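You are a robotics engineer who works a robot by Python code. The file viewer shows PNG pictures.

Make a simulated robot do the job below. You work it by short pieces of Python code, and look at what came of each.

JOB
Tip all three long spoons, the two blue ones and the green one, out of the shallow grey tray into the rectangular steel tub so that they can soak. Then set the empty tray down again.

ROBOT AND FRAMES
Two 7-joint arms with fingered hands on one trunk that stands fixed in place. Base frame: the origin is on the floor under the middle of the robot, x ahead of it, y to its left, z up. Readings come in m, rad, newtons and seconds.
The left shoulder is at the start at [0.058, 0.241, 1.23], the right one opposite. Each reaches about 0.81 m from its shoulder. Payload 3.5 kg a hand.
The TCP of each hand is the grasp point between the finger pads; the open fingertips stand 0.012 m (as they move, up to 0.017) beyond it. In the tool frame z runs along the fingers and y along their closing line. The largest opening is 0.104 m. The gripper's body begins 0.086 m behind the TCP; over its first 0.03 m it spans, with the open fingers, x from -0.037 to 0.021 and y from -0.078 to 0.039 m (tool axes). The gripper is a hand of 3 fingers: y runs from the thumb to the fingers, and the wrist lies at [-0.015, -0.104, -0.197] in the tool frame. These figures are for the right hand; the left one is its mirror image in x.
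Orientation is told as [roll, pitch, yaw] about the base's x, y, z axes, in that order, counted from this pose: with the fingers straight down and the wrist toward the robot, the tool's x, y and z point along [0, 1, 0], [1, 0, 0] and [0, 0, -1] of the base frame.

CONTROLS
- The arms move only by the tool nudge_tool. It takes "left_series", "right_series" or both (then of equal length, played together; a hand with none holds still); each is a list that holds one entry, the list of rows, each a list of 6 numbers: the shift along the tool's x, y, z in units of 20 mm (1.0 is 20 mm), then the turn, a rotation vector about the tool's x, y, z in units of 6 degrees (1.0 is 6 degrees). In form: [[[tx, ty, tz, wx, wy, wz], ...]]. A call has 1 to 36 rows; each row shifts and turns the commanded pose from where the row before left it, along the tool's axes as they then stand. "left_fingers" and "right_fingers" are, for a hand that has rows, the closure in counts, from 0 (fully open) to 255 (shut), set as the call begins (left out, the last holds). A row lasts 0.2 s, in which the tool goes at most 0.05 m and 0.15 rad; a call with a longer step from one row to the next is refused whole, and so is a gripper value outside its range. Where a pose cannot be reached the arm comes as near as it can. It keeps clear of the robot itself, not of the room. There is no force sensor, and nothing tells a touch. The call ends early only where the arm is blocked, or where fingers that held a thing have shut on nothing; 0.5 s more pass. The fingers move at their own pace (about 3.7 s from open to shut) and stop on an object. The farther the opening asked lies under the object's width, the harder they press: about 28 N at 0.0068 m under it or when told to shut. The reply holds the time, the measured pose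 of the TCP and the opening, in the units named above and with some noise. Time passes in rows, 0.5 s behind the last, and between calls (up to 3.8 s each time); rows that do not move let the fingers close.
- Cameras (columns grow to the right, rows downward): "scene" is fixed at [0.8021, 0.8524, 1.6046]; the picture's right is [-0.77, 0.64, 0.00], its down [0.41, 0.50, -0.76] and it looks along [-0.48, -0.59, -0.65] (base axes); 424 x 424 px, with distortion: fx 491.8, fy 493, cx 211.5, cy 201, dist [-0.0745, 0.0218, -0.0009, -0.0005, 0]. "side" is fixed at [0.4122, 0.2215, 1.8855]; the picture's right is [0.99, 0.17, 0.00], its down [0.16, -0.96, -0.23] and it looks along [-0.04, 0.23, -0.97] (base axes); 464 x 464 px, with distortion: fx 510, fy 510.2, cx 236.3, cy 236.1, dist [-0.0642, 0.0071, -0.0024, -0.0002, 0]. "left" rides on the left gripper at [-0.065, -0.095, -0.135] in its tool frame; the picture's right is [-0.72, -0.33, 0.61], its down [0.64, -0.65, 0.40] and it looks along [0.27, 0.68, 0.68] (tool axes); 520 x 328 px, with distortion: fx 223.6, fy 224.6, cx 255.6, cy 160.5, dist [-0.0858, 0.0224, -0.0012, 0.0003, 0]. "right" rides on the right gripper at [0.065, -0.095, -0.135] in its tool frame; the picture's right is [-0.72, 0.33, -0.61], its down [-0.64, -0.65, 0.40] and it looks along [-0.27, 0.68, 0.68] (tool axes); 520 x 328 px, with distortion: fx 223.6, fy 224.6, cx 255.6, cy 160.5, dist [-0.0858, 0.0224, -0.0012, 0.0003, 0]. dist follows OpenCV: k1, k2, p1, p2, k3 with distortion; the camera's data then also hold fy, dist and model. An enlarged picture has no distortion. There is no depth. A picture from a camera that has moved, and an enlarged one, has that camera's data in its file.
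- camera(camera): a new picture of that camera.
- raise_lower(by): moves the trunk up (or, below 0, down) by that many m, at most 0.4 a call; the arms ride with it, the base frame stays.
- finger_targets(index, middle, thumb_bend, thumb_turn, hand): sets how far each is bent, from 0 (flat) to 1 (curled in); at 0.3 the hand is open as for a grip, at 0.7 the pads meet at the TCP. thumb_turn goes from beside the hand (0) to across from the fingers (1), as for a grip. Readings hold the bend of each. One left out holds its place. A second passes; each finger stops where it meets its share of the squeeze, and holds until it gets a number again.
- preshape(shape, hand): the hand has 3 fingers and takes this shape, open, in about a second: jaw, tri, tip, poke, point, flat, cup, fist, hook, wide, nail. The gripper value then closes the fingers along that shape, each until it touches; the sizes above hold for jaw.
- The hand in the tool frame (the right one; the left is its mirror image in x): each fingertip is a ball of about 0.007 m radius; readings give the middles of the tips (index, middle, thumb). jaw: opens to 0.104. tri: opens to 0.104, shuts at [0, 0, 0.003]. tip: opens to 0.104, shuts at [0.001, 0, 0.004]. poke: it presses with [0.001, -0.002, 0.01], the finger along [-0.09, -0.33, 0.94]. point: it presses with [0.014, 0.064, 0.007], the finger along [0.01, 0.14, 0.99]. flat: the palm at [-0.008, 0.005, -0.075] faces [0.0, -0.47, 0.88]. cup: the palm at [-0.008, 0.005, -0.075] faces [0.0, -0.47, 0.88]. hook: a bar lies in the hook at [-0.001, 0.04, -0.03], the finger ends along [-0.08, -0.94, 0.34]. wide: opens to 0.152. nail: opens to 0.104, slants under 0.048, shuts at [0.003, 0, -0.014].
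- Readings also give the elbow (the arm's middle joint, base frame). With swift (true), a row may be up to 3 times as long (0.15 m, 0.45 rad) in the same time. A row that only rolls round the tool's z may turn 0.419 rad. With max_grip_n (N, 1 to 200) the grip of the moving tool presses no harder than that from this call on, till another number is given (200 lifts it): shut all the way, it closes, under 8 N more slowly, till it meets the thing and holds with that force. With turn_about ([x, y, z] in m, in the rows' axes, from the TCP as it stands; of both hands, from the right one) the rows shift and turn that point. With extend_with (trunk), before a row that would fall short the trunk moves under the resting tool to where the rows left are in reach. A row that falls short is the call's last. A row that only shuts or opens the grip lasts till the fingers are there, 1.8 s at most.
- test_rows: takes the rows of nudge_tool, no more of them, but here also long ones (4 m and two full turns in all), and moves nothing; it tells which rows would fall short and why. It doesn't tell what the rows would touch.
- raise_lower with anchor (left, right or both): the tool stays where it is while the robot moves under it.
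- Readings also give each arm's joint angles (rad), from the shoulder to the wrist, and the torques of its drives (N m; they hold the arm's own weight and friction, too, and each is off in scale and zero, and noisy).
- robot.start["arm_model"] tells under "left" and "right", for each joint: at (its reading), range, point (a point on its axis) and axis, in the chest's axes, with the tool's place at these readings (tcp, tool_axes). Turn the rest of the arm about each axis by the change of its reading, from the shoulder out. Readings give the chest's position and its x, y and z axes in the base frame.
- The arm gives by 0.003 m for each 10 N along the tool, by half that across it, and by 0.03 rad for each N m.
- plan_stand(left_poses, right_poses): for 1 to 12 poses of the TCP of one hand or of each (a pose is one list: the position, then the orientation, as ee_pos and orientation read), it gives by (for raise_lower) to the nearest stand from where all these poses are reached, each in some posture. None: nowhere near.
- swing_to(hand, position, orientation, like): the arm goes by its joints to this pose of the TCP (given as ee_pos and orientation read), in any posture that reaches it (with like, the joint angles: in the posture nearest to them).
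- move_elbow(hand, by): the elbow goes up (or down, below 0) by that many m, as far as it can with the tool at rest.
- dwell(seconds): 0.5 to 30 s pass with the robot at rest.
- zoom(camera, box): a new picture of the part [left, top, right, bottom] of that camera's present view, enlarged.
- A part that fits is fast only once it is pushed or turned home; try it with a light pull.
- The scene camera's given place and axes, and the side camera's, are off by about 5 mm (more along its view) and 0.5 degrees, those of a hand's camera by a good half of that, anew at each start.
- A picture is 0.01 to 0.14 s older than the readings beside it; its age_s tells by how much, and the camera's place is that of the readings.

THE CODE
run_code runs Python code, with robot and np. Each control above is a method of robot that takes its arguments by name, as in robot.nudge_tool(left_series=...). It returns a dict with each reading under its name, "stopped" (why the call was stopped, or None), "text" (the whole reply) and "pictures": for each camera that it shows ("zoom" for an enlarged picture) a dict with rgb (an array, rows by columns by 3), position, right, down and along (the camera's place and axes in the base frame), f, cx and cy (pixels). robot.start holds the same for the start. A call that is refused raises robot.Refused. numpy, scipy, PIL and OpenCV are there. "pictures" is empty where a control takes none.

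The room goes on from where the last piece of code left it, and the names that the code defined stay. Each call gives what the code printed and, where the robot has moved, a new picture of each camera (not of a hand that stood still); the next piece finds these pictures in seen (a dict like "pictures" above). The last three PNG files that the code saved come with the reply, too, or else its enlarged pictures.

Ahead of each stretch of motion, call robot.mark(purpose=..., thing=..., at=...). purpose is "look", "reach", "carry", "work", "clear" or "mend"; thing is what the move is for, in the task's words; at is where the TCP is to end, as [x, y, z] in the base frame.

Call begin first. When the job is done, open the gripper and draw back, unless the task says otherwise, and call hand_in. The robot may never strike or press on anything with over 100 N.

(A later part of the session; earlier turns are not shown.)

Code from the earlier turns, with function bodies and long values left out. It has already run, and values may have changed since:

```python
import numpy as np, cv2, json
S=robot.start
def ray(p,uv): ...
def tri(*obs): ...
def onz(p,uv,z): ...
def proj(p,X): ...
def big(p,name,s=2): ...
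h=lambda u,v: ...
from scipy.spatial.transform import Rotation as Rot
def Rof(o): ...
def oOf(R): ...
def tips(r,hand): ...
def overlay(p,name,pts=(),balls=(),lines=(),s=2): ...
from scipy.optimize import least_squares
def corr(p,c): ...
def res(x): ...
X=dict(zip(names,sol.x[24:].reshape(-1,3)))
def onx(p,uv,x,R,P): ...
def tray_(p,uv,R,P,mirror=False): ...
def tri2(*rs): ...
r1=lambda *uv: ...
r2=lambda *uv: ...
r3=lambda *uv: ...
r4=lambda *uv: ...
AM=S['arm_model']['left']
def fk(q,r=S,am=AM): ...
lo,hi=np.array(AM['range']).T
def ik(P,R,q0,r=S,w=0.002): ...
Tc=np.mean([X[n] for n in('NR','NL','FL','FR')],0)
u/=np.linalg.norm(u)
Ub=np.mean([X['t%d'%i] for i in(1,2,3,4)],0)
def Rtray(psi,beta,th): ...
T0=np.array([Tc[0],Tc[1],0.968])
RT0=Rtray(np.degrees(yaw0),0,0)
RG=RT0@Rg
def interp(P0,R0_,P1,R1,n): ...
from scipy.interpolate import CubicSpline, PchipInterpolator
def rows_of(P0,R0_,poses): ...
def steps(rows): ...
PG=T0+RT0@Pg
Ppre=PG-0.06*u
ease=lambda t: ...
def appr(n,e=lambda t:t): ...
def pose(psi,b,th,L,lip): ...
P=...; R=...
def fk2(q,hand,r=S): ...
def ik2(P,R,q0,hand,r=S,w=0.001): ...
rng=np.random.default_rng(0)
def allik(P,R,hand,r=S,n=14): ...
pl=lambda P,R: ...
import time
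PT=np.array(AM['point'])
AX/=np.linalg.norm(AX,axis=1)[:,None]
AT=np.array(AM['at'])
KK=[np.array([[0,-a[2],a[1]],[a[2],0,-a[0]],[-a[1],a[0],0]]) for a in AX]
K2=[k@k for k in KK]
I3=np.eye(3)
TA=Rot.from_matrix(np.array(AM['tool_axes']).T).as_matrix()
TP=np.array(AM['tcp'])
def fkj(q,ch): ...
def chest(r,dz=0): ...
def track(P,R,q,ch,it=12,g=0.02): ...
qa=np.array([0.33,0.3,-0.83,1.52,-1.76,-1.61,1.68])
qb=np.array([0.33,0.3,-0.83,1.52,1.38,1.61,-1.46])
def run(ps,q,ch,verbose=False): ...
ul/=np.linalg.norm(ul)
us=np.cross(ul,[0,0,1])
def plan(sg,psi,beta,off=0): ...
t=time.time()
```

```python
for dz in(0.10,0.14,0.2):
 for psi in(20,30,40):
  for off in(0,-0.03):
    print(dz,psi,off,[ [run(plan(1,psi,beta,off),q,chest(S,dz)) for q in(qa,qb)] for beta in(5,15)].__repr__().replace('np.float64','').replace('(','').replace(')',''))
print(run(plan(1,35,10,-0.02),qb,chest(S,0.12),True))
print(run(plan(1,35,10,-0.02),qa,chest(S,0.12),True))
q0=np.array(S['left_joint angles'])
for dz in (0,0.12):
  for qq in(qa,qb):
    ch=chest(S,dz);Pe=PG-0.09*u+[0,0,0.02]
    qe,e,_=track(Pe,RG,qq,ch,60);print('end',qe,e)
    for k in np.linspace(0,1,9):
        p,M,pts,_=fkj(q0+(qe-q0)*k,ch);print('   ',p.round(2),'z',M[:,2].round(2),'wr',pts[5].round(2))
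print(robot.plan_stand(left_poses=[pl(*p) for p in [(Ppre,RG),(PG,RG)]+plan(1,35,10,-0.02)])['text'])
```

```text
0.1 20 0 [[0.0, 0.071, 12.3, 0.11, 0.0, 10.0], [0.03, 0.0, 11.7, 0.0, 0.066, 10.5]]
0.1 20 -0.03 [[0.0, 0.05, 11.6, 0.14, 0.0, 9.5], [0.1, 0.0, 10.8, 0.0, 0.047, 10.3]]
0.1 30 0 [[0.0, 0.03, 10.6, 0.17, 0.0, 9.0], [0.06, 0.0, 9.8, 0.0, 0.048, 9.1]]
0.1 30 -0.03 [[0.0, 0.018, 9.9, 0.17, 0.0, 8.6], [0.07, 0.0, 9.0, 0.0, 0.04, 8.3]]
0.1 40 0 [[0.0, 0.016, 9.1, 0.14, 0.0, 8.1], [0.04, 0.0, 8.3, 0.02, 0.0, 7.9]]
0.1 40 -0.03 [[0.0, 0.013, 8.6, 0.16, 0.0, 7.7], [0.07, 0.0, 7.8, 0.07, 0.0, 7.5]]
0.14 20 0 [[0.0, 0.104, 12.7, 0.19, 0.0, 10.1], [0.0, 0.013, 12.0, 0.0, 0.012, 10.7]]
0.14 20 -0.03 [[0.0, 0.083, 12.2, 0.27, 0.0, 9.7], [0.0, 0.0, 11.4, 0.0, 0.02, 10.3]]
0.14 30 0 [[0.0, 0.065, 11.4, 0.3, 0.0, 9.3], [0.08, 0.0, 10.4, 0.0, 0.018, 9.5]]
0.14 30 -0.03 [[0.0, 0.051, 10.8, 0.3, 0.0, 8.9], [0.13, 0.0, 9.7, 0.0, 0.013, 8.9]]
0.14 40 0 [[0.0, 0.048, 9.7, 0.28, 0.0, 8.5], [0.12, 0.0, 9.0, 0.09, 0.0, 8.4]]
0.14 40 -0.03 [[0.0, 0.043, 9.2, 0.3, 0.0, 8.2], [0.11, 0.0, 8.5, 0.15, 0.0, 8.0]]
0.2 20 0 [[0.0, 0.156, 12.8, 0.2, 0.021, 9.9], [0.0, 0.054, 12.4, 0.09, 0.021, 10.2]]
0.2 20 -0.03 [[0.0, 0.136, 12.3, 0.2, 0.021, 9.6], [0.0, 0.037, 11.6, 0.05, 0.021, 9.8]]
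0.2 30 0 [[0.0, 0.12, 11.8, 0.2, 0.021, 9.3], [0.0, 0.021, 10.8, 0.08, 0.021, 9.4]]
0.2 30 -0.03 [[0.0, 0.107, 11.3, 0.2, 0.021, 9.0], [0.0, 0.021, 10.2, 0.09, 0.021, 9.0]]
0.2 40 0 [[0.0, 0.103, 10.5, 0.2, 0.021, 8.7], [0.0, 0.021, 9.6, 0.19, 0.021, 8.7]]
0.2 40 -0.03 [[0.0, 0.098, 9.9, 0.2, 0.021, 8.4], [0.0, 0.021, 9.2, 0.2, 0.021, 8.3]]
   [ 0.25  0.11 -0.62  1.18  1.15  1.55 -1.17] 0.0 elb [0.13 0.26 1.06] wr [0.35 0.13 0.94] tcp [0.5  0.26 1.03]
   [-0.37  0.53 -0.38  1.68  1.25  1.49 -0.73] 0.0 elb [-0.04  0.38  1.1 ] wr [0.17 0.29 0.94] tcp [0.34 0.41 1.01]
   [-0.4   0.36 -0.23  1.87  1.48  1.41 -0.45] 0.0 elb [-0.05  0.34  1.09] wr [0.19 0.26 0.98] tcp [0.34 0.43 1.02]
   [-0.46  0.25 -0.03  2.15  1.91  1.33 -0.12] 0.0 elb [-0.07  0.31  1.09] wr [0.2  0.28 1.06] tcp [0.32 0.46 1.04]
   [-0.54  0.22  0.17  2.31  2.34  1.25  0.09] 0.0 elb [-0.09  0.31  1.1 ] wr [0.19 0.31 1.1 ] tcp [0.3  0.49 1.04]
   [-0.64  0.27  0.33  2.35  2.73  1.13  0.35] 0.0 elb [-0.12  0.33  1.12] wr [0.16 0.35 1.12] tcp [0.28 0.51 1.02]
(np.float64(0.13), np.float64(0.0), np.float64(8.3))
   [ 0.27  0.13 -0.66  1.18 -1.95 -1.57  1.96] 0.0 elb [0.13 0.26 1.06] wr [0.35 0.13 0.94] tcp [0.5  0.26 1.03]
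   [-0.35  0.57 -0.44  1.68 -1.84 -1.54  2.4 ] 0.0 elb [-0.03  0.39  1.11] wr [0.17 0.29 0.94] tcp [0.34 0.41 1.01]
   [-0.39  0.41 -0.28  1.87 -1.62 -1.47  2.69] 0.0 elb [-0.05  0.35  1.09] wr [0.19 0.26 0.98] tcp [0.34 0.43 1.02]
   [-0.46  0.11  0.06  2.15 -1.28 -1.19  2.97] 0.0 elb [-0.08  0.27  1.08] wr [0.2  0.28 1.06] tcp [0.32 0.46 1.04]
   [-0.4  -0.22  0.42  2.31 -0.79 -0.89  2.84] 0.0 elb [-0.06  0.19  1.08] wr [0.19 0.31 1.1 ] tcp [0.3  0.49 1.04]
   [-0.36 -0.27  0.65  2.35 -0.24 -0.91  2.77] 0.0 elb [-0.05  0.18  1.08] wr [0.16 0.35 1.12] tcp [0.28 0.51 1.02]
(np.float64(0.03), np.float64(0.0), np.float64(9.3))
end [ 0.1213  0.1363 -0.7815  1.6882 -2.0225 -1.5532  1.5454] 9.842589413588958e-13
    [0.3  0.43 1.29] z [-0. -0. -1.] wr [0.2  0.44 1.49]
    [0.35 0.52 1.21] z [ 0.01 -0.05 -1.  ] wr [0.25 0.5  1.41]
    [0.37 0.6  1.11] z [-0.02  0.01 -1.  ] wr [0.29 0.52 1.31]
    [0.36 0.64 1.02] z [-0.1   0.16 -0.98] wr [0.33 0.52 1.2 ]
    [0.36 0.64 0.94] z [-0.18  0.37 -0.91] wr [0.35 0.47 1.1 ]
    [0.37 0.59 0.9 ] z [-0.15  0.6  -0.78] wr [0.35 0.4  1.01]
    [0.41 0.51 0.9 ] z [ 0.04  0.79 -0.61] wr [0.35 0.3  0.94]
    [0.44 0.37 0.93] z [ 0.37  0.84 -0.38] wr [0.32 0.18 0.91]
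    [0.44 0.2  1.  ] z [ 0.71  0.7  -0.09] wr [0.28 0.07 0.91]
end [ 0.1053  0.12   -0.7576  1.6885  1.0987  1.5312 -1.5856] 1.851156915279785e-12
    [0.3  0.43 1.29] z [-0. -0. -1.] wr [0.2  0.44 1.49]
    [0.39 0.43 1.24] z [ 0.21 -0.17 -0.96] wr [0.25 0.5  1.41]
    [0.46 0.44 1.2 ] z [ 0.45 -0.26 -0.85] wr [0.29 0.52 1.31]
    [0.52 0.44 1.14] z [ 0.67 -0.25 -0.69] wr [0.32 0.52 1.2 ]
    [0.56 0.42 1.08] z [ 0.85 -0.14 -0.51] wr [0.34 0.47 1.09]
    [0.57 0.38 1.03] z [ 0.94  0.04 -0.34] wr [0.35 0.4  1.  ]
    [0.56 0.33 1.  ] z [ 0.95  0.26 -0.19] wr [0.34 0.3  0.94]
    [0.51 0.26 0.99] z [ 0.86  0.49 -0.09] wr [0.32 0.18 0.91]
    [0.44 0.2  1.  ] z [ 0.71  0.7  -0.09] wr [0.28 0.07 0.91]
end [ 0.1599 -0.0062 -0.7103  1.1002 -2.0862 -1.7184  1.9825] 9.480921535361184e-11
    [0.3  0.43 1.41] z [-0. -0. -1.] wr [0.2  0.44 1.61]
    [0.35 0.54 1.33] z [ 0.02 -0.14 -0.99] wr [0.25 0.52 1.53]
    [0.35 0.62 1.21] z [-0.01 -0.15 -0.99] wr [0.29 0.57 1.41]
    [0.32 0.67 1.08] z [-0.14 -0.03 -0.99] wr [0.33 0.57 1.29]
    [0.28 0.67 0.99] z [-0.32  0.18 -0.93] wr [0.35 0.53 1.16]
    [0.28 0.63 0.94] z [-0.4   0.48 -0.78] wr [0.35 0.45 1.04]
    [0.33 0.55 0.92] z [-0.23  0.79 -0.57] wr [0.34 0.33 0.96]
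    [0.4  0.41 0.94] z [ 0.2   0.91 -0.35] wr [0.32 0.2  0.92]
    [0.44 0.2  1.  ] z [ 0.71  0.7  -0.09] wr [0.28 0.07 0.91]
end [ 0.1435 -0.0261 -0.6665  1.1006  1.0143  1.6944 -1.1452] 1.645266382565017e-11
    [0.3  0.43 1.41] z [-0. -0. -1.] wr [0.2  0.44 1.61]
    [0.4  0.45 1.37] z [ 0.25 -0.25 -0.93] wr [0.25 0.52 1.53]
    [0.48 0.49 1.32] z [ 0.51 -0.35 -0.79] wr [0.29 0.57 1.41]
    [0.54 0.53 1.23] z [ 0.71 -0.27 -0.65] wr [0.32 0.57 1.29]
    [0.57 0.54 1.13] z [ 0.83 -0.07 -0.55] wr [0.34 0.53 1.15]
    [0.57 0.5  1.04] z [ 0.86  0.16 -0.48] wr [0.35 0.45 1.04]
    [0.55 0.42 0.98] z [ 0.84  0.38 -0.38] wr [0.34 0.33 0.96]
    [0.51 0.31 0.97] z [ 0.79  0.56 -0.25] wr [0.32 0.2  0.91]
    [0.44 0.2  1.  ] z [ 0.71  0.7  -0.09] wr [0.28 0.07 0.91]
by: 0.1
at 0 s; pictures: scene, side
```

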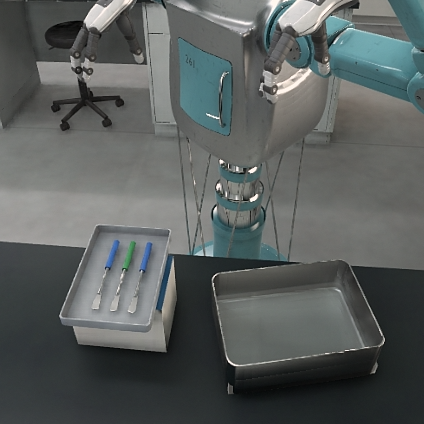

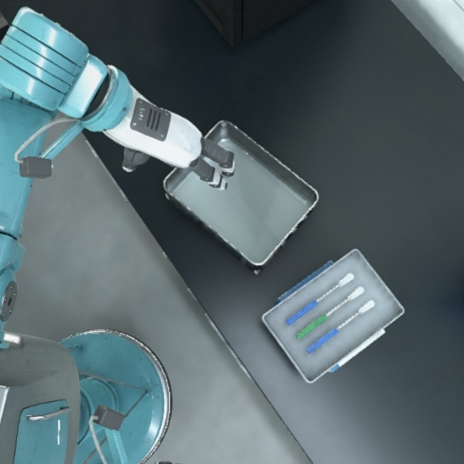

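```python
robot.mark(purpose='reach',thing='shallow grey tray',at=[float(x) for x in PG])
r=robot.raise_lower(by=0.12,anchor='left');print(r['text'])
ch=chest(r);q0=np.array(r['left_joint angles'])
print(run(plan(1,35,8,-0.02),qb,ch,True))
print('grasp',track(PG,RG,qb,ch,60)[:2])
for Pe,o in [([0.46,0.24,1.11],[0,-1.3,0.6]),([0.44,0.21,1.09],[0,-1.35,0.68]),([0.45,0.28,1.14],[0,-1.1,0.5])]:
    qe,e,_=track(np.array(Pe),Rof(o),qb,ch,60);print('end',qe,e)
    for k in np.linspace(0,1,9):
        p,M,pts,_=fkj(q0+(qe-q0)*k,ch);print('   ',p.round(2),'z',M[:,2].round(2),'wr',pts[5].round(2),'cam',(p+M@[-.065,-.095,-.135]).round(2))
```

```text
t: 2.3
left_ee_pos: [0.3021, 0.429, 1.2868]
left_orientation: [0.001, 0.003, -0.002]
left_opening: 0.1037
left_shape: jaw
left_bend: [0.3, 0.3, 0.3, 0.97]
left_fingertips: [[-0.0056, 0.0586, 0.0037], [0.0112, 0.0582, 0.004], [-0.0004, -0.0584, 0.0019]]
left_joint angles: [-0.213, 1.248, 1.066, 2.288, 1.511, -1.808, 0.44]
left_joint torques: [3.88, 7.97, 3.04, -2.17, 0.04, 0.59, 0.04]
left_elbow: [0.031, 0.5387, 1.277]
right_ee_pos: [0.4029, 0.0739, 1.3308]
right_orientation: [-0.001, 0.001, 0.001]
right_opening: 0.1034
right_shape: jaw
right_bend: [0.3, 0.3, 0.3, 0.97]
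right_fingertips: [[0.0056, 0.0578, 0.0033], [-0.0103, 0.059, 0.0035], [0.0003, -0.0602, 0.0017]]
right_joint angles: [2.096, 0.024, -1.461, 1.644, -1.723, 1.688, -1.539]
right_joint torques: [7.63, 1.76, 4.63, -2.66, -0.58, -0.05, -0.15]
right_elbow: [0.3003, -0.2173, 1.4951]
trunk travel left (down, up): [-0.446, 0.308]
chest position: [0.0138, -0.0002, 1.3521]
chest axes: [[0.9992, 0.0, -0.0405], [0.0, 1.0, 0.0], [0.0405, 0.0, 0.9992]]
   [ 0.28  0.1  -0.65  1.06  1.2   1.56 -1.13] 0.0 elb [0.13 0.25 1.06] wr [0.35 0.13 0.94] tcp [0.5  0.26 1.03]
   [-0.35  0.54 -0.42  1.64  1.3   1.49 -0.75] 0.0 elb [-0.04  0.39  1.1 ] wr [0.17 0.29 0.94] tcp [0.34 0.41 1.01]
   [-0.37  0.36 -0.26  1.78  1.47  1.43 -0.42] 0.0 elb [-0.05  0.34  1.08] wr [0.19 0.26 0.97] tcp [0.34 0.43 1.02]
   [-0.44  0.25 -0.05  2.07  1.89  1.34 -0.09] 0.0 elb [-0.08  0.31  1.08] wr [0.2  0.27 1.05] tcp [0.32 0.46 1.03]
   [-0.52  0.23  0.13  2.23  2.29  1.25  0.12] 0.0 elb [-0.1   0.31  1.09] wr [0.18 0.31 1.09] tcp [0.3  0.49 1.03]
   [-0.62  0.26  0.29  2.29  2.67  1.12  0.35] 0.0 elb [-0.12  0.32  1.11] wr [0.16 0.35 1.11] tcp [0.28 0.51 1.02]
(np.float64(0.19), np.float64(0.0), np.float64(8.5))
grasp (array([ 0.401 , -0.002 , -0.7032,  0.6326,  1.244 ,  1.6902, -0.8876]), np.float64(9.1232358331689e-11))
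end [ 0.0884  0.3393 -0.7408  1.8728  1.4906  1.3661 -1.5987] 1.1668441123759897e-11
    [0.3  0.43 1.29] z [-0.  0. -1.] wr [0.2  0.44 1.48] cam [0.21 0.36 1.42]
    [0.36 0.39 1.26] z [ 0.2  -0.16 -0.97] wr [0.23 0.46 1.43] cam [0.23 0.37 1.38]
    [0.42 0.35 1.25] z [ 0.42 -0.31 -0.85] wr [0.26 0.46 1.36] cam [0.26 0.37 1.32]
    [0.47 0.33 1.24] z [ 0.63 -0.39 -0.67] wr [0.29 0.45 1.29] cam [0.29 0.35 1.26]
    [0.5  0.31 1.23] z [ 0.82 -0.36 -0.45] wr [0.3  0.41 1.22] cam [0.33 0.31 1.2 ]
    [0.52 0.3  1.21] z [ 0.94 -0.2  -0.27] wr [0.31 0.35 1.16] cam [0.36 0.26 1.16]
    [0.52 0.28 1.18] z [ 0.98  0.04 -0.18] wr [0.31 0.29 1.11] cam [0.38 0.21 1.11]
    [0.5  0.27 1.15] z [ 0.93  0.31 -0.19] wr [0.3  0.21 1.08] cam [0.38 0.15 1.08]
    [0.46 0.24 1.11] z [ 0.8   0.54 -0.27] wr [0.27 0.13 1.06] cam [0.37 0.1  1.05]
end [ 0.0653  0.197  -0.7704  1.718   1.3046  1.4605 -1.5502] 1.1166712994393102e-12
    [0.3  0.43 1.29] z [-0.  0. -1.] wr [0.2  0.44 1.48] cam [0.21 0.36 1.42]
    [0.37 0.4  1.26] z [ 0.21 -0.17 -0.96] wr [0.23 0.47 1.42] cam [0.24 0.38 1.37]
    [0.43 0.37 1.23] z [ 0.44 -0.31 -0.85] wr [0.26 0.47 1.34] cam [0.27 0.38 1.31]
    [0.48 0.35 1.21] z [ 0.66 -0.36 -0.66] wr [0.29 0.45 1.27] cam [0.31 0.36 1.24]
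    [0.52 0.33 1.19] z [ 0.84 -0.29 -0.47] wr [0.31 0.41 1.19] cam [0.34 0.32 1.17]
    [0.53 0.31 1.16] z [ 0.95 -0.11 -0.3 ] wr [0.31 0.35 1.12] cam [0.37 0.26 1.12]
    [0.53 0.29 1.14] z [ 0.97  0.14 -0.21] wr [0.31 0.27 1.07] cam [0.38 0.2  1.07]
    [0.49 0.25 1.11] z [ 0.9   0.39 -0.18] wr [0.29 0.18 1.04] cam [0.38 0.13 1.04]
    [0.44 0.21 1.09] z [ 0.76  0.61 -0.22] wr [0.26 0.09 1.03] cam [0.36 0.06 1.03]
end [ 0.0212  0.5356 -0.6167  2.2305  1.9023  1.2895 -1.8198] 2.5502368803964476e-12
    [0.3  0.43 1.29] z [-0.  0. -1.] wr [0.2  0.44 1.48] cam [0.21 0.36 1.42]
    [0.35 0.37 1.26] z [ 0.18 -0.13 -0.97] wr [0.23 0.45 1.43] cam [0.22 0.36 1.38]
    [0.4  0.32 1.26] z [ 0.39 -0.31 -0.86] wr [0.25 0.44 1.38] cam [0.24 0.35 1.33]
    [0.43 0.28 1.27] z [ 0.6  -0.46 -0.66] wr [0.27 0.42 1.32] cam [0.26 0.33 1.29]
    [0.46 0.25 1.29] z [ 0.78 -0.48 -0.4 ] wr [0.28 0.39 1.27] cam [0.29 0.29 1.25]
    [0.48 0.26 1.29] z [ 0.92 -0.34 -0.2 ] wr [0.28 0.35 1.22] cam [0.31 0.25 1.22]
    [0.49 0.27 1.26] z [ 0.99 -0.09 -0.13] wr [0.28 0.3  1.18] cam [0.34 0.21 1.19]
    [0.48 0.28 1.21] z [ 0.95  0.2  -0.24] wr [0.27 0.24 1.16] cam [0.35 0.18 1.16]
    [0.45 0.28 1.14] z [ 0.78  0.43 -0.45] wr [0.25 0.19 1.14] cam [0.34 0.14 1.12]
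at 2 s; pictures: scene, right, side
```

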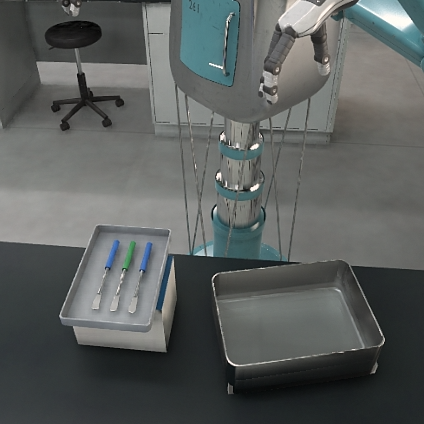

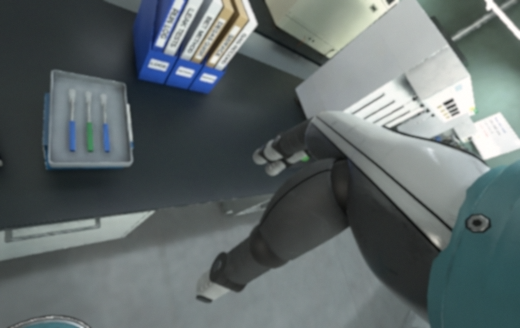

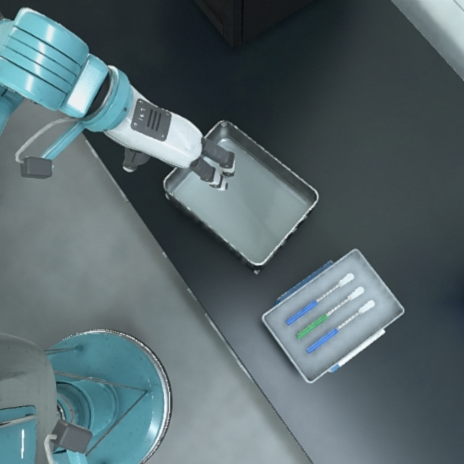

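```python
Pe=np.array([0.45,0.22,1.10]);o=[0,-1.35,0.68]
qe,e,_=track(Pe,Rof(o),qb,ch,60)
robot.mark(purpose='reach',thing='shallow grey tray',at=[float(x) for x in PG])
r=robot.swing_to(hand='left',position=[float(x) for x in Pe],orientation=o,like=[float(x) for x in qe]);print(qe);print(r['text'])
def cur(r): return np.array(r['left_ee_pos']),Rof(r['left_orientation'])
P,R=cur(r)
for psi in(35,45,28):
    pp=plan(1,psi,8,-0.02)
    print(psi,robot.test_rows(left_series=rows_of(P,R,[(Ppre,RG),(PG,RG)]+pp+pp[-2::-1]+[(PG,RG)]))['text'])
```

```text
Traceback (most recent call last):
  File "code15", line 5, in <module>
    r=robot.swing_to(hand='left',position=[float(x) for x in Pe],orientation=o,like=[float(x) for x in qe]);print(qe);print(r['text'])
Refused: it found no way there; nothing moved
at 2 s; pictures: scene, side
```

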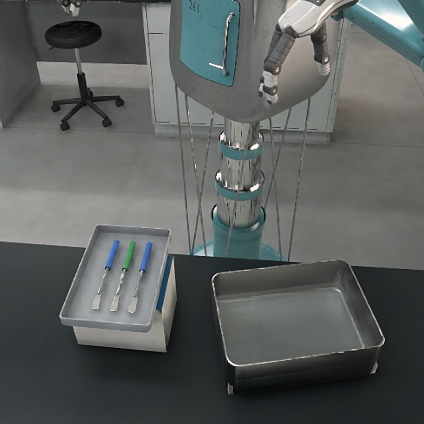

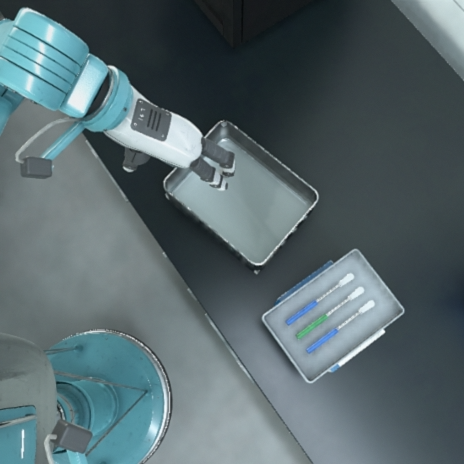

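```python
P,R=cur(r);q0=np.array(r['left_joint angles']);print(qe)
jp=[fkj(q0+(qe-q0)*k,ch)[:2] for k in np.linspace(0,1,17)[1:]]
print(robot.test_rows(left_series=rows_of(P,R,jp))['text'])
print(robot.test_rows(left_series=rows_of(P,R,jp+[(Ppre,RG),(PG,RG)]))['text'])
for psi in(35,45,28):
    pp=plan(1,psi,8,-0.02)
    t=robot.test_rows(left_series=rows_of(P,R,jp+[(Ppre,RG),(PG,RG)]+pp+pp[-2::-1]+[(PG,RG)]));print(psi,t['text'])
print(t.keys())
```

```text
Traceback (most recent call last):
  File "code16", line 2, in <module>
    P,R=cur(r);q0=np.array(r['left_joint angles']);print(qe)
        ^^^
NameError: name 'cur' is not defined
at 2 s; pictures: none, as the robot has not moved
```

```python
def cur(r): return np.array(r['left_ee_pos']),Rof(r['left_orientation'])
P,R=cur(r);q0=np.array(r['left_joint angles']);print(qe)
jp=[fkj(q0+(qe-q0)*k,ch)[:2] for k in np.linspace(0,1,17)[1:]]
print(robot.test_rows(left_series=rows_of(P,R,jp))['text'])
print(robot.test_rows(left_series=rows_of(P,R,jp+[(Ppre,RG),(PG,RG)]))['text'])
for psi in(35,45,28):
    pp=plan(1,psi,8,-0.02)
    t=robot.test_rows(left_series=rows_of(P,R,jp+[(Ppre,RG),(PG,RG)]+pp+pp[-2::-1]+[(PG,RG)]));print(psi,t['text'])
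print(t.keys())
```

```text
[ 0.0889  0.2222 -0.7561  1.7451  1.3441  1.441  -1.5726]
every row is in reach
left fingertips at the last pose, as now bent (base frame): [[0.466, 0.226, 1.157], [0.456, 0.24, 1.158], [0.442, 0.214, 1.043]]
every row is in reach
left fingertips at the last pose, as now bent (base frame): [[0.514, 0.266, 1.035], [0.502, 0.278, 1.036], [0.502, 0.262, 0.918]]
35 every row is in reach
left fingertips at the last pose, as now bent (base frame): [[0.514, 0.266, 1.035], [0.502, 0.278, 1.036], [0.502, 0.262, 0.918]]
45 every row is in reach
left fingertips at the last pose, as now bent (base frame): [[0.514, 0.266, 1.035], [0.502, 0.278, 1.036], [0.502, 0.262, 0.918]]
28 every row is in reach
left fingertips at the last pose, as now bent (base frame): [[0.514, 0.266, 1.035], [0.502, 0.278, 1.036], [0.502, 0.262, 0.919]]
dict_keys(['stopped', 'text', 'every row is in reach', 'left fingertips at the last pose, as now bent (base frame)', 'pictures'])
at 2 s; pictures: scene, side
```

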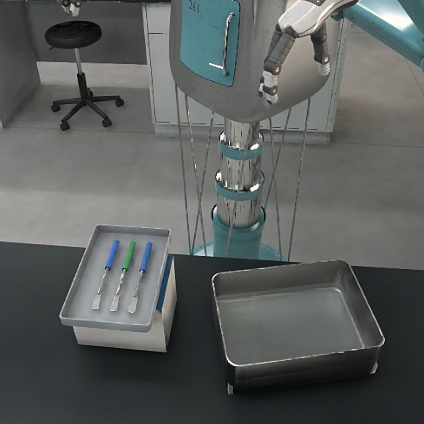

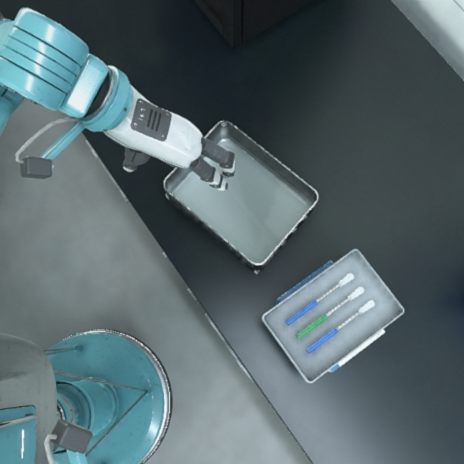

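```python
Pg=np.array([-0.1077+0.0205,0.006,0.008]);PG=T0+RT0@Pg;Ppre=PG-0.055*u
qpre,e,_=track(Ppre,RG,qb,ch,60)
qmid,e,_=track(np.array([0.46,0.232,1.085]),Rof([0,-1.35,0.64]),qb,ch,60)
cs=CubicSpline([0,0.76,1],[q0,qmid,qpre],bc_type='natural')
cs=PchipInterpolator([0,0.38,0.76,1],[q0,(q0+qmid)/2,qmid,qpre])
def resample(fn,n,rotw=0.3,N=400,soft=0.6):
    ts=np.linspace(0,1,N);ps=[fn(t) for t in ts]
    d=[np.hypot(np.linalg.norm(b[0]-a[0]),rotw*np.linalg.norm(Rot.from_matrix(a[1].T@b[1]).as_rotvec())) for a,b in zip(ps[:-1],ps[1:])]
    s=np.r_[0,np.cumsum(d)];s/=s[-1]
    w=np.minimum(1,np.minimum(np.arange(1,n+1),np.arange(n,0,-1))/3.0);k=np.cumsum(w)/w.sum()
    return [fn(np.interp(x,s,ts)) for x in k]
ap=resample(lambda t:fkj(cs(t),ch)[:2],28)
rw=rows_of(P,R,ap);print(steps(rw))
for p,M in ap:
    th=p+M@[0,-0.035,0.008];print(p.round(3),np.degrees(oOf(M)).round(0),'thumb u,z',((th-Tc)@u+0.1077).round(3),(th[2]-0.989).round(3))
print(robot.test_rows(left_series=rows_of(P,R,ap+[(PG,RG)]+plan(1,33,8,-0.02)))['text'])
```

```text
(np.float64(0.0325), np.float64(0.118))
[0.307 0.427 1.284] [-1. -1. -1.] thumb u,z -0.028 0.286
[0.32  0.421 1.278] [-2. -3. -4.] thumb u,z -0.022 0.279
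[0.339 0.412 1.27 ] [-5. -7. -8.] thumb u,z -0.012 0.269
[0.358 0.403 1.263] [ -7. -11. -11.] thumb u,z -0.003 0.26
[0.378 0.394 1.256] [ -8. -16. -13.] thumb u,z 0.006 0.25
[0.397 0.385 1.25 ] [ -9. -21. -15.] thumb u,z 0.015 0.241
[0.417 0.377 1.244] [-10. -27. -17.] thumb u,z 0.024 0.232
[0.436 0.369 1.238] [-10. -33. -17.] thumb u,z 0.034 0.224
[0.455 0.361 1.232] [-10. -38. -18.] thumb u,z 0.043 0.215
[0.473 0.354 1.226] [-10. -44. -17.] thumb u,z 0.052 0.207
[0.49  0.348 1.219] [-10. -50. -16.] thumb u,z 0.061 0.198
[0.505 0.342 1.21 ] [ -9. -56. -13.] thumb u,z 0.069 0.188
[0.518 0.336 1.201] [ -9. -61. -10.] thumb u,z 0.075 0.178
[0.528 0.328 1.19 ] [ -9. -66.  -7.] thumb u,z 0.078 0.165
[0.533 0.316 1.177] [ -7. -70.  -3.] thumb u,z 0.075 0.152
[0.534 0.302 1.163] [ -5. -74.  -0.] thumb u,z 0.068 0.138
[0.53  0.288 1.149] [ -2. -76.   3.] thumb u,z 0.056 0.125
[0.522 0.275 1.136] [  1. -78.   6.] thumb u,z 0.042 0.111
[0.511 0.262 1.123] [  3. -78.   9.] thumb u,z 0.026 0.098
[0.498 0.251 1.112] [  6. -78.  13.] thumb u,z 0.009 0.087
[0.483 0.241 1.101] [  7. -78.  17.] thumb u,z -0.009 0.076
[0.469 0.234 1.091] [  6. -78.  24.] thumb u,z -0.024 0.067
[0.46  0.232 1.085] [ -1. -77.  38.] thumb u,z -0.032 0.06
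[0.458 0.234 1.068] [ -7. -78.  50.] thumb u,z -0.032 0.043
[0.458 0.234 1.04 ] [ -8. -80.  56.] thumb u,z -0.03 0.015
[0.46  0.231 1.008] [ -7. -83.  54.] thumb u,z -0.029 -0.017
[0.462 0.228 0.986] [ -2. -85.  48.] thumb u,z -0.029 -0.038
[0.463 0.226 0.976] [  0. -85.  45.] thumb u,z -0.03 -0.049
every row is in reach
left fingertips at the last pose, as now bent (base frame): [[0.263, 0.546, 0.972], [0.27, 0.534, 0.962], [0.303, 0.487, 1.065]]
at 2 s; pictures: scene, side
```

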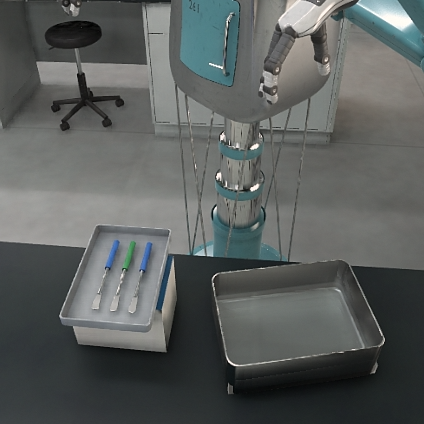

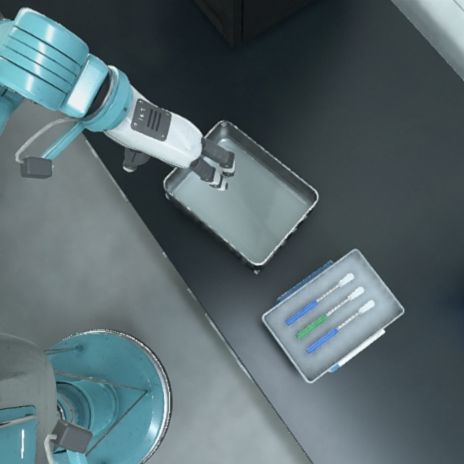

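```python
from scipy.special import comb
Ppre=PG-0.06*u;qpre,e,_=track(Ppre,RG,qb,ch,60)
def bez(Cp,t):
    n=len(Cp)-1;return sum(comb(n,i)*t**i*(1-t)**(n-i)*np.array(c) for i,c in enumerate(Cp))
ts=np.linspace(0,1,21)
def cost(x):
    Cp=[q0]+list(x.reshape(-1,7))+[qpre];Q=np.array([bez(Cp,t) for t in ts]);F_=[fkj(q,ch) for q in Q]
    p=np.array([f[0] for f in F_]);dr=np.array([cv2.Rodrigues(b[1]@a[1].T)[0].ravel() for a,b in zip(F_[:-1],F_[1:])])
    th=np.array([f[0]+f[1]@[0,-0.035,0.008] for f in F_]);du=-((th-Tc)@u+0.1077);dz=th[:,2]-0.989
    cl=np.hypot(np.maximum(du,0)/0.034,np.maximum(dz,0)/0.09)
    return np.r_[np.diff(p,axis=0).ravel(),3*np.diff(p,2,axis=0).ravel(),0.15*dr.ravel(),0.3*np.diff(dr,axis=0).ravel(),0.13*np.diff(Q,axis=0).ravel(),0.3*np.maximum(0,1-cl),np.maximum(0,Q-(hi-0.15)).ravel(),np.maximum(0,lo+0.15-Q).ravel()]
so=least_squares(cost,np.array([q0+(qe-q0)*k for k in(.3,.6,.95)]).ravel())
Cp=[q0]+list(so.x.reshape(-1,7))+[qpre]
ap=resample(lambda t:fkj(bez(Cp,t),ch)[:2],24)
rw=rows_of(P,R,ap);print(steps(rw))
qs={g:q0.copy() for g in(0,0.02)}
for p,M in ap:
    for g in qs: qs[g],e,_=track(p,M,qs[g],ch,g=g)
    th=p+M@[0,-0.035,0.008];print(p.round(3),M[:,2].round(2),'thumb',((th-Tc)@u+0.1077).round(3),(th[2]-0.989).round(3),qs[0].round(2),qs[0.02][4:].round(2))
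print(robot.test_rows(left_series=rows_of(P,R,ap+[(PG,RG)]+plan(1,33,8,-0.02)))['text'])
```

```text
(np.float64(0.0251), np.float64(0.116))
[0.305 0.427 1.282] [ 0.02 -0.02 -1.  ] thumb -0.03 0.284 [-0.21  1.22  1.06  2.3   1.5  -1.78  0.42] [ 1.51 -1.75  0.42]
[0.313 0.422 1.272] [ 0.07 -0.05 -1.  ] thumb -0.027 0.272 [-0.22  1.16  1.04  2.31  1.48 -1.71  0.39] [ 1.5  -1.66  0.39]
[0.325 0.413 1.256] [ 0.14 -0.11 -0.98] thumb -0.024 0.254 [-0.22  1.06  1.    2.34  1.44 -1.62  0.33] [ 1.47 -1.54  0.34]
[0.337 0.403 1.238] [ 0.21 -0.16 -0.96] thumb -0.021 0.234 [-0.23  0.96  0.96  2.35  1.4  -1.52  0.26] [ 1.43 -1.42  0.28]
[0.349 0.392 1.22 ] [ 0.28 -0.21 -0.94] thumb -0.019 0.212 [-0.25  0.86  0.9   2.36  1.36 -1.41  0.19] [ 1.39 -1.3   0.21]
[0.36  0.381 1.2  ] [ 0.34 -0.25 -0.91] thumb -0.018 0.191 [-0.26  0.75  0.84  2.37  1.31 -1.31  0.1 ] [ 1.34 -1.19  0.14]
[0.371 0.369 1.181] [ 0.41 -0.29 -0.87] thumb -0.018 0.169 [-0.27  0.64  0.78  2.36  1.27 -1.2   0.01] [ 1.3  -1.07  0.05]
[0.381 0.357 1.162] [ 0.48 -0.32 -0.82] thumb -0.018 0.148 [-0.28  0.53  0.71  2.35  1.24 -1.08 -0.1 ] [ 1.26 -0.96 -0.05]
[0.39  0.345 1.144] [ 0.55 -0.34 -0.76] thumb -0.02 0.128 [-0.3   0.41  0.65  2.33  1.22 -0.96 -0.23] [ 1.23 -0.83 -0.17]
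[0.399 0.332 1.127] [ 0.62 -0.34 -0.71] thumb -0.021 0.109 [-0.32  0.3   0.58  2.3   1.23 -0.84 -0.38] [ 1.23 -0.7  -0.3 ]
[0.406 0.321 1.111] [ 0.7  -0.32 -0.64] thumb -0.023 0.091 [-0.34  0.2   0.52  2.26  1.26 -0.7  -0.55] [ 1.25 -0.55 -0.46]
[0.413 0.309 1.096] [ 0.77 -0.28 -0.58] thumb -0.025 0.075 [-0.36  0.11  0.45  2.21  1.35 -0.56 -0.77] [ 1.34 -0.36 -0.66]
[0.419 0.299 1.082] [ 0.83 -0.23 -0.51] thumb -0.027 0.06 [-0.37  0.03  0.38  2.16  1.53 -0.44 -1.07] [ 1.67 -0.18 -1.09]
[0.424 0.289 1.069] [ 0.88 -0.16 -0.45] thumb -0.029 0.046 [-0.35 -0.13  0.38  2.09  1.75 -0.44 -1.46] [ 1.89 -0.33 -1.54]
[0.428 0.279 1.057] [ 0.92 -0.08 -0.4 ] thumb -0.031 0.033 [-0.3  -0.32  0.44  2.01  1.91 -0.54 -1.8 ] [ 2.07 -0.43 -1.91]
[0.431 0.27  1.045] [ 0.94  0.02 -0.34] thumb -0.033 0.021 [-0.27 -0.4   0.45  1.91  2.14 -0.58 -2.16] [ 2.28 -0.51 -2.25]
[0.435 0.261 1.033] [ 0.95  0.12 -0.3 ] thumb -0.035 0.009 [-0.26 -0.4   0.4   1.81  2.44 -0.61 -2.55] [ 2.51 -0.59 -2.6 ]
[0.438 0.253 1.022] [ 0.94  0.22 -0.25] thumb -0.036 -0.003 [-0.24 -0.4   0.35  1.69  2.72 -0.69 -2.9 ] [ 2.69 -0.69 -2.88]
[0.442 0.245 1.011] [ 0.92  0.32 -0.22] thumb -0.037 -0.014 [-0.17 -0.4   0.39  1.56  2.79 -0.82 -3.  ] [ 2.76 -0.82 -3.  ]
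[0.447 0.239 1.001] [ 0.89  0.42 -0.18] thumb -0.036 -0.024 [-0.07 -0.4   0.52  1.45  2.73 -0.96 -3.  ] [ 2.68 -0.97 -3.  ]
[0.452 0.233 0.991] [ 0.84  0.52 -0.15] thumb -0.035 -0.034 [ 0.05 -0.4   0.68  1.33  2.67 -1.09 -3.  ] [ 2.61 -1.1  -3.  ]
[0.457 0.228 0.982] [ 0.78  0.62 -0.12] thumb -0.034 -0.042 [ 0.18 -0.4   0.86  1.23  2.59 -1.23 -3.  ] [ 2.53 -1.24 -3.  ]
[0.459 0.224 0.978] [ 0.73  0.67 -0.1 ] thumb -0.034 -0.047 [ 0.28 -0.4   1.04  1.18  2.5  -1.33 -3.  ] [ 2.44 -1.34 -3.  ]
[0.459 0.222 0.976] [ 0.71  0.7  -0.09] thumb -0.035 -0.049 [ 0.36 -0.4   1.18  1.19  2.41 -1.39 -3.  ] [ 2.35 -1.41 -3.  ]
every row is in reach
left fingertips at the last pose, as now bent (base frame): [[0.263, 0.546, 0.972], [0.27, 0.534, 0.962], [0.303, 0.487, 1.065]]
at 2 s; pictures: scene, side
```

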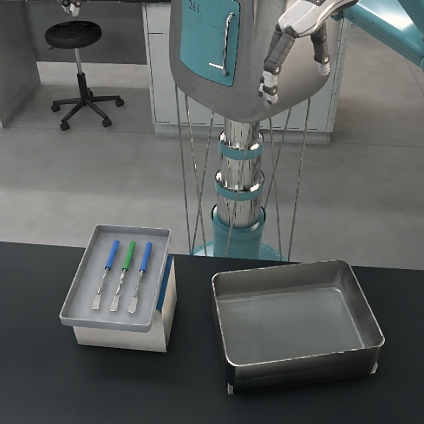

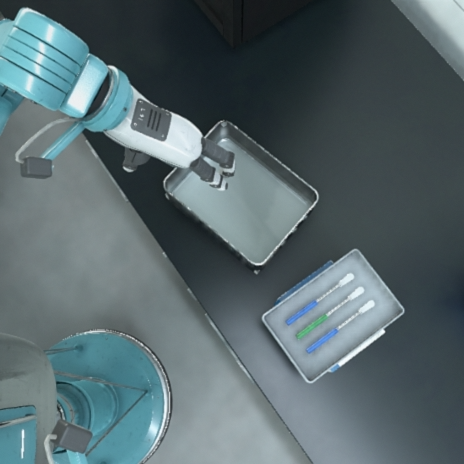

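```python
def cost2(x):
    Cp=[q0]+list(x.reshape(-1,7))+[qpre];Q=np.array([bez(Cp,t) for t in ts]);F_=[fkj(q,ch) for q in Q]
    th=np.array([f[0]+f[1]@[0,-0.035,0.008] for f in F_]);du=-((th-Tc)@u+0.1077);dz=th[:,2]-0.989
    cl=np.hypot(np.maximum(du,0),np.maximum(dz,0))
    return np.r_[cost(x),2*np.maximum(0,np.minimum(0.13,0.1*(1.3-Q[:,5]))-cl)]
so=least_squares(cost2,so.x)
Cp=[q0]+list(so.x.reshape(-1,7))+[qpre]
ap=resample(lambda t:fkj(bez(Cp,t),ch)[:2],24)
rw=rows_of(P,R,ap);print(steps(rw))
for t in ts[::2]: print(bez(Cp,t).round(2))
qs={g:q0.copy() for g in(0,0.05)}
for p,M in ap:
    for g in qs: qs[g],e,_=track(p,M,qs[g],ch,g=g)
    th=p+M@[0,-0.035,0.008];print(p.round(3),M[:,2].round(2),'thumb',((th-Tc)@u+0.1077).round(3),(th[2]-0.989).round(3),qs[0].round(2),qs[0.05][4:].round(2))
pp=plan(1,33,8,-0.02)
print(robot.test_rows(left_series=rows_of(P,R,ap+[(PG,RG)]+pp+[pp[3],pp[1],pp[0],(PG,RG)]))['text'])
```

```text
(np.float64(0.021), np.float64(0.111))
[-0.21  1.25  1.07  2.29  1.51 -1.81  0.44]
[-0.33  1.03  1.05  2.34  1.44 -1.45  0.29]
[-0.42  0.85  0.91  2.37  1.35 -1.07  0.14]
[-0.47  0.71  0.7   2.35  1.26 -0.68 -0.03]
[-0.49  0.59  0.44  2.3   1.18 -0.28 -0.21]
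[-0.46  0.49  0.17  2.21  1.1   0.11 -0.38]
[-0.39  0.41 -0.08  2.06  1.04  0.49 -0.56]
[-0.28  0.33 -0.31  1.86  1.01  0.84 -0.72]
[-0.13  0.24 -0.49  1.6   1.    1.17 -0.86]
[ 0.05  0.12 -0.61  1.25  1.04  1.46 -0.96]
[ 0.25 -0.04 -0.67  0.81  1.12  1.72 -1.  ]
[0.305 0.427 1.283] [ 0.03 -0.02 -1.  ] thumb -0.029 0.285 [-0.21  1.22  1.06  2.3   1.5  -1.78  0.42] [ 1.52 -1.72  0.43]
[0.314 0.423 1.276] [ 0.09 -0.05 -0.99] thumb -0.025 0.276 [-0.21  1.16  1.05  2.31  1.48 -1.71  0.39] [ 1.51 -1.62  0.4 ]
[0.328 0.415 1.265] [ 0.17 -0.1  -0.98] thumb -0.02 0.262 [-0.21  1.07  1.02  2.33  1.44 -1.61  0.33] [ 1.48 -1.49  0.35]
[0.341 0.407 1.254] [ 0.26 -0.15 -0.95] thumb -0.015 0.248 [-0.21  0.98  0.98  2.35  1.4  -1.51  0.27] [ 1.45 -1.37  0.29]
[0.355 0.398 1.241] [ 0.34 -0.2  -0.92] thumb -0.01 0.232 [-0.22  0.87  0.93  2.36  1.36 -1.4   0.19] [ 1.4  -1.26  0.22]
[0.368 0.388 1.228] [ 0.42 -0.24 -0.88] thumb -0.006 0.216 [-0.22  0.77  0.87  2.37  1.32 -1.28  0.11] [ 1.35 -1.14  0.15]
[0.381 0.378 1.214] [ 0.5  -0.27 -0.82] thumb -0.003 0.2 [-0.22  0.66  0.81  2.37  1.28 -1.17  0.01] [ 1.31 -1.03  0.06]
[0.392 0.367 1.201] [ 0.57 -0.3  -0.76] thumb -0.001 0.185 [-0.23  0.54  0.75  2.36  1.26 -1.05 -0.1 ] [ 1.27 -0.91 -0.04]
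[0.403 0.356 1.188] [ 0.65 -0.32 -0.69] thumb -0.001 0.169 [-0.24  0.42  0.69  2.34  1.25 -0.93 -0.23] [ 1.25 -0.79 -0.16]
[0.412 0.345 1.176] [ 0.72 -0.32 -0.62] thumb -0.001 0.155 [-0.25  0.31  0.63  2.32  1.26 -0.8  -0.38] [ 1.26 -0.64 -0.3 ]
[0.419 0.333 1.163] [ 0.79 -0.3  -0.54] thumb -0.002 0.141 [-0.27  0.2   0.56  2.29  1.31 -0.66 -0.57] [ 1.3  -0.47 -0.47]
[0.425 0.322 1.15 ] [ 0.85 -0.26 -0.46] thumb -0.005 0.127 [-0.3   0.1   0.49  2.25  1.43 -0.53 -0.81] [ 1.45 -0.26 -0.72]
[0.429 0.311 1.137] [ 0.9  -0.2  -0.38] thumb -0.008 0.113 [-0.3  -0.01  0.43  2.2   1.63 -0.45 -1.16] [ 1.81 -0.24 -1.25]
[0.432 0.3   1.122] [ 0.94 -0.13 -0.31] thumb -0.012 0.098 [-0.27 -0.21  0.45  2.13  1.83 -0.5  -1.53] [ 2.03 -0.35 -1.67]
[0.434 0.288 1.107] [ 0.96 -0.04 -0.26] thumb -0.017 0.083 [-0.22 -0.4   0.5   2.05  1.97 -0.61 -1.85] [ 2.27 -0.43 -2.07]
[0.435 0.277 1.091] [ 0.98  0.05 -0.21] thumb -0.023 0.067 [-0.24 -0.4   0.44  1.96  2.27 -0.6  -2.25] [ 2.48 -0.52 -2.41]
[0.437 0.265 1.074] [ 0.97  0.15 -0.18] thumb -0.028 0.05 [-0.25 -0.4   0.37  1.85  2.57 -0.64 -2.64] [ 2.62 -0.63 -2.67]
[0.439 0.255 1.057] [ 0.96  0.25 -0.15] thumb -0.032 0.033 [-0.24 -0.4   0.3   1.72  2.83 -0.73 -2.98] [ 2.72 -0.75 -2.89]
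[0.442 0.245 1.039] [ 0.93  0.34 -0.13] thumb -0.035 0.015 [-0.17 -0.4   0.38  1.59  2.82 -0.87 -3.  ] [ 2.74 -0.88 -3.  ]
[0.446 0.238 1.022] [ 0.89  0.44 -0.12] thumb -0.036 -0.003 [-0.07 -0.4   0.5   1.47  2.76 -1.   -3.  ] [ 2.66 -1.02 -3.  ]
[0.451 0.232 1.005] [ 0.84  0.53 -0.1 ] thumb -0.035 -0.02 [ 0.05 -0.4   0.66  1.34  2.69 -1.12 -3.  ] [ 2.58 -1.14 -3.  ]
[0.456 0.227 0.989] [ 0.78  0.62 -0.09] thumb -0.034 -0.035 [ 0.17 -0.4   0.85  1.23  2.6  -1.25 -3.  ] [ 2.49 -1.26 -3.  ]
[0.459 0.224 0.98 ] [ 0.73  0.67 -0.09] thumb -0.034 -0.044 [ 0.28 -0.4   1.03  1.18  2.51 -1.33 -3.  ] [ 2.39 -1.36 -3.  ]
[0.459 0.222 0.976] [ 0.71  0.7  -0.09] thumb -0.035 -0.049 [ 0.36 -0.4   1.18  1.18  2.41 -1.39 -3.  ] [ 2.29 -1.44 -3.  ]
left hand would fall short: row 24 (row 24: the arm would meet the robot's body; short by 0.003 m and 0.035 rad; another posture of the arm reaches the last pose; with extend_with the robot looks for a place from which the rows are in reach)
left fingertips at the last pose, as now bent (base frame): [[0.512, 0.267, 1.035], [0.501, 0.28, 1.036], [0.5, 0.263, 0.918]]
at 2 s; pictures: scene, side
```

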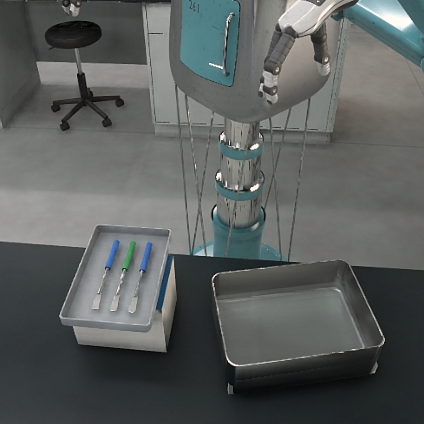

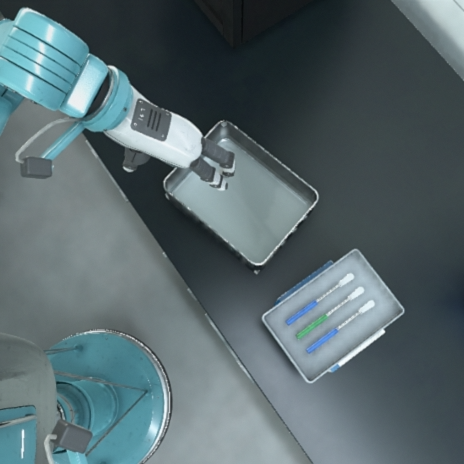

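```python
Rz=lambda d:Rot.from_euler('z',d,degrees=True).as_matrix()
Rg=Rz(-5)@Rot.from_euler('y',5,degrees=True).as_matrix()@np.array([[0,1,0],[0,0,1],[1,0,0.]]).T;RG=RT0@Rg
Ppre=PG-0.055*RG[:,2]*[1,1,0];Rpre=Rz(-5)@RG
qpre,e,_=track(Ppre,Rpre,qb,ch,60);print(qpre)
def cost3(x):
    Cp=[q0]+list(x.reshape(-1,7))+[qpre];Q=np.array([bez(Cp,t) for t in ts])
    return np.r_[cost2(x),0.25*np.diff(Q,axis=0).ravel()]
so=least_squares(cost3,so.x)
Cp=[q0]+list(so.x.reshape(-1,7))+[qpre]
ap=resample(lambda t:fkj(bez(Cp,t),ch)[:2],24)
print(steps(rows_of(P,R,ap)))
qs={g:q0.copy() for g in(0,0.05)}
for p,M in ap:
    for g in qs: qs[g],e,_=track(p,M,qs[g],ch,g=g)
    th=p+M@[0,-0.035,0.008];print(p.round(3),M[:,2].round(2),'thumb',((th-Tc)@u+0.1077).round(3),(th[2]-0.989).round(3),qs[0].round(2),qs[0.05][4:].round(2))
pp=plan(1,33,8,-0.02)
def pert(a,b):
    return [(p,Rot.from_rotvec(np.radians([0,b,a])*np.sin(np.pi*(i+1)/24)**2).as_matrix()@M) for i,(p,M) in enumerate(ap)]
for a,b in[(0,0),(5,0),(-5,0),(12,0),(-12,0),(20,0),(0,6),(0,-6)]:
    print(a,b,robot.test_rows(left_series=rows_of(P,R,pert(a,b)+[(PG,RG)]+pp+[pp[3],pp[1],pp[0],(PG,RG)]))['text'].split('\n')[0])
```

```text
[ 0.1866  0.1116 -0.7599  0.9939  1.146   1.6096 -0.9532]
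(np.float64(0.0246), np.float64(0.124))
[0.307 0.426 1.283] [ 0.02 -0.02 -1.  ] thumb -0.028 0.286 [-0.21  1.23  1.05  2.29  1.51 -1.77  0.43] [ 1.53 -1.72  0.43]
[0.32  0.419 1.277] [ 0.07 -0.06 -1.  ] thumb -0.023 0.278 [-0.21  1.2   1.02  2.29  1.49 -1.69  0.4 ] [ 1.52 -1.61  0.4 ]
[0.339 0.407 1.268] [ 0.14 -0.12 -0.98] thumb -0.016 0.266 [-0.21  1.15  0.96  2.28  1.48 -1.56  0.35] [ 1.51 -1.47  0.36]
[0.358 0.395 1.258] [ 0.2  -0.18 -0.96] thumb -0.01 0.253 [-0.21  1.1   0.89  2.28  1.45 -1.44  0.3 ] [ 1.49 -1.34  0.31]
[0.376 0.383 1.247] [ 0.27 -0.24 -0.93] thumb -0.005 0.24 [-0.2   1.04  0.82  2.27  1.43 -1.31  0.25] [ 1.46 -1.21  0.26]
[0.394 0.369 1.236] [ 0.34 -0.3  -0.89] thumb -0.001 0.226 [-0.19  0.97  0.74  2.27  1.4  -1.18  0.19] [ 1.43 -1.08  0.21]
[0.41  0.356 1.224] [ 0.4  -0.36 -0.84] thumb 0.002 0.212 [-0.18  0.9   0.65  2.25  1.37 -1.06  0.13] [ 1.4  -0.95  0.15]
[0.426 0.341 1.212] [ 0.47 -0.41 -0.78] thumb 0.004 0.198 [-0.17  0.81  0.57  2.24  1.33 -0.94  0.06] [ 1.36 -0.83  0.09]
[0.44  0.327 1.2  ] [ 0.54 -0.44 -0.71] thumb 0.004 0.183 [-0.16  0.72  0.49  2.22  1.31 -0.82 -0.03] [ 1.32 -0.7   0.01]
[0.453 0.312 1.187] [ 0.61 -0.47 -0.64] thumb 0.003 0.168 [-0.16  0.61  0.41  2.2   1.29 -0.69 -0.14] [ 1.3  -0.57 -0.08]
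[0.463 0.298 1.174] [ 0.68 -0.47 -0.56] thumb 0.001 0.153 [-0.16  0.51  0.34  2.17  1.3  -0.56 -0.27] [ 1.29 -0.42 -0.2 ]
[0.471 0.284 1.159] [ 0.75 -0.46 -0.47] thumb -0.002 0.138 [-0.18  0.42  0.26  2.13  1.37 -0.4  -0.46] [ 1.34 -0.24 -0.34]
[0.477 0.271 1.144] [ 0.82 -0.42 -0.4 ] thumb -0.006 0.122 [-0.2   0.35  0.17  2.08  1.59 -0.24 -0.8 ] [ 1.42  0.11 -0.45]
[0.481 0.258 1.127] [ 0.88 -0.36 -0.33] thumb -0.011 0.104 [-0.18  0.08  0.23  2.02  1.82 -0.33 -1.26] [ 1.3   0.31 -0.44]
[0.482 0.247 1.109] [ 0.92 -0.27 -0.27] thumb -0.017 0.086 [-0.15 -0.18  0.31  1.95  1.94 -0.47 -1.61] [ 1.2   0.47 -0.47]
[0.48  0.238 1.09 ] [ 0.96 -0.18 -0.23] thumb -0.023 0.066 [-0.12 -0.39  0.41  1.86  2.05 -0.6  -1.9 ] [ 1.13  0.62 -0.51]
[0.478 0.23  1.07 ] [ 0.98 -0.07 -0.2 ] thumb -0.029 0.047 [-0.13 -0.4   0.39  1.77  2.31 -0.63 -2.27] [ 1.07  0.76 -0.56]
[0.474 0.224 1.051] [ 0.98  0.04 -0.18] thumb -0.033 0.027 [-0.14 -0.4   0.34  1.66  2.58 -0.69 -2.63] [ 1.02  0.9  -0.62]
[0.471 0.22  1.032] [ 0.97  0.15 -0.17] thumb -0.036 0.008 [-0.13 -0.4   0.31  1.54  2.8  -0.78 -2.93] [ 0.99  1.04 -0.68]
[0.468 0.219 1.015] [ 0.95  0.26 -0.15] thumb -0.037 -0.009 [-0.08 -0.4   0.37  1.42  2.82 -0.91 -3.  ] [ 0.97  1.17 -0.74]
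[0.465 0.221 0.999] [ 0.92  0.37 -0.13] thumb -0.035 -0.025 [-0.   -0.4   0.53  1.32  2.73 -1.04 -3.  ] [ 0.96  1.29 -0.79]
[0.462 0.224 0.986] [ 0.87  0.47 -0.11] thumb -0.033 -0.038 [ 0.1  -0.4   0.7   1.22  2.64 -1.17 -3.  ] [ 0.95  1.4  -0.85]
[0.461 0.228 0.979] [ 0.84  0.54 -0.1 ] thumb -0.03 -0.045 [ 0.17 -0.4   0.86  1.17  2.55 -1.25 -3.  ] [ 0.95  1.48 -0.88]
[0.46  0.23  0.976] [ 0.82  0.57 -0.09] thumb -0.029 -0.049 [ 0.23 -0.4   0.97  1.16  2.48 -1.3  -3.  ] [ 0.96  1.52 -0.9 ]
0 0 every row is in reach
5 0 every row is in reach
-5 0 left hand would fall short: row 15, 17, 18, 19, 20, 21, 22, 23, 24, 25, 26, 27, 28, 29, 30, 31, 32, 33, 34, 35 (row 15: the arm would meet the robot's body; short by 0.005 m and 0.035 rad; another posture of the arm reaches the last pose; with extend_with the robot looks for a place from which the rows are in reach)
12 0 every row is in reach
-12 0 left hand would fall short: row 16, 17, 18, 19, 20, 21, 22, 23, 24, 25, 26, 27, 28, 29, 30, 31, 32, 33, 34, 35 (row 16: the arm would meet the robot's body; short by 0.018 m and 0.122 rad; another posture of the arm reaches the last pose; with extend_with the robot looks for a place from which the rows are in reach)
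20 0 left hand would fall short: row 14, 29, 30, 31, 32, 33 (row 14: the arm would meet the robot's body; short by 0.008 m and 0.035 rad; another posture of the arm reaches the last pose; with extend_with the robot looks for a place from which the rows are in reach)
0 6 every row is in reach
0 -6 every row is in reach
at 2 s; pictures: scene, side
```

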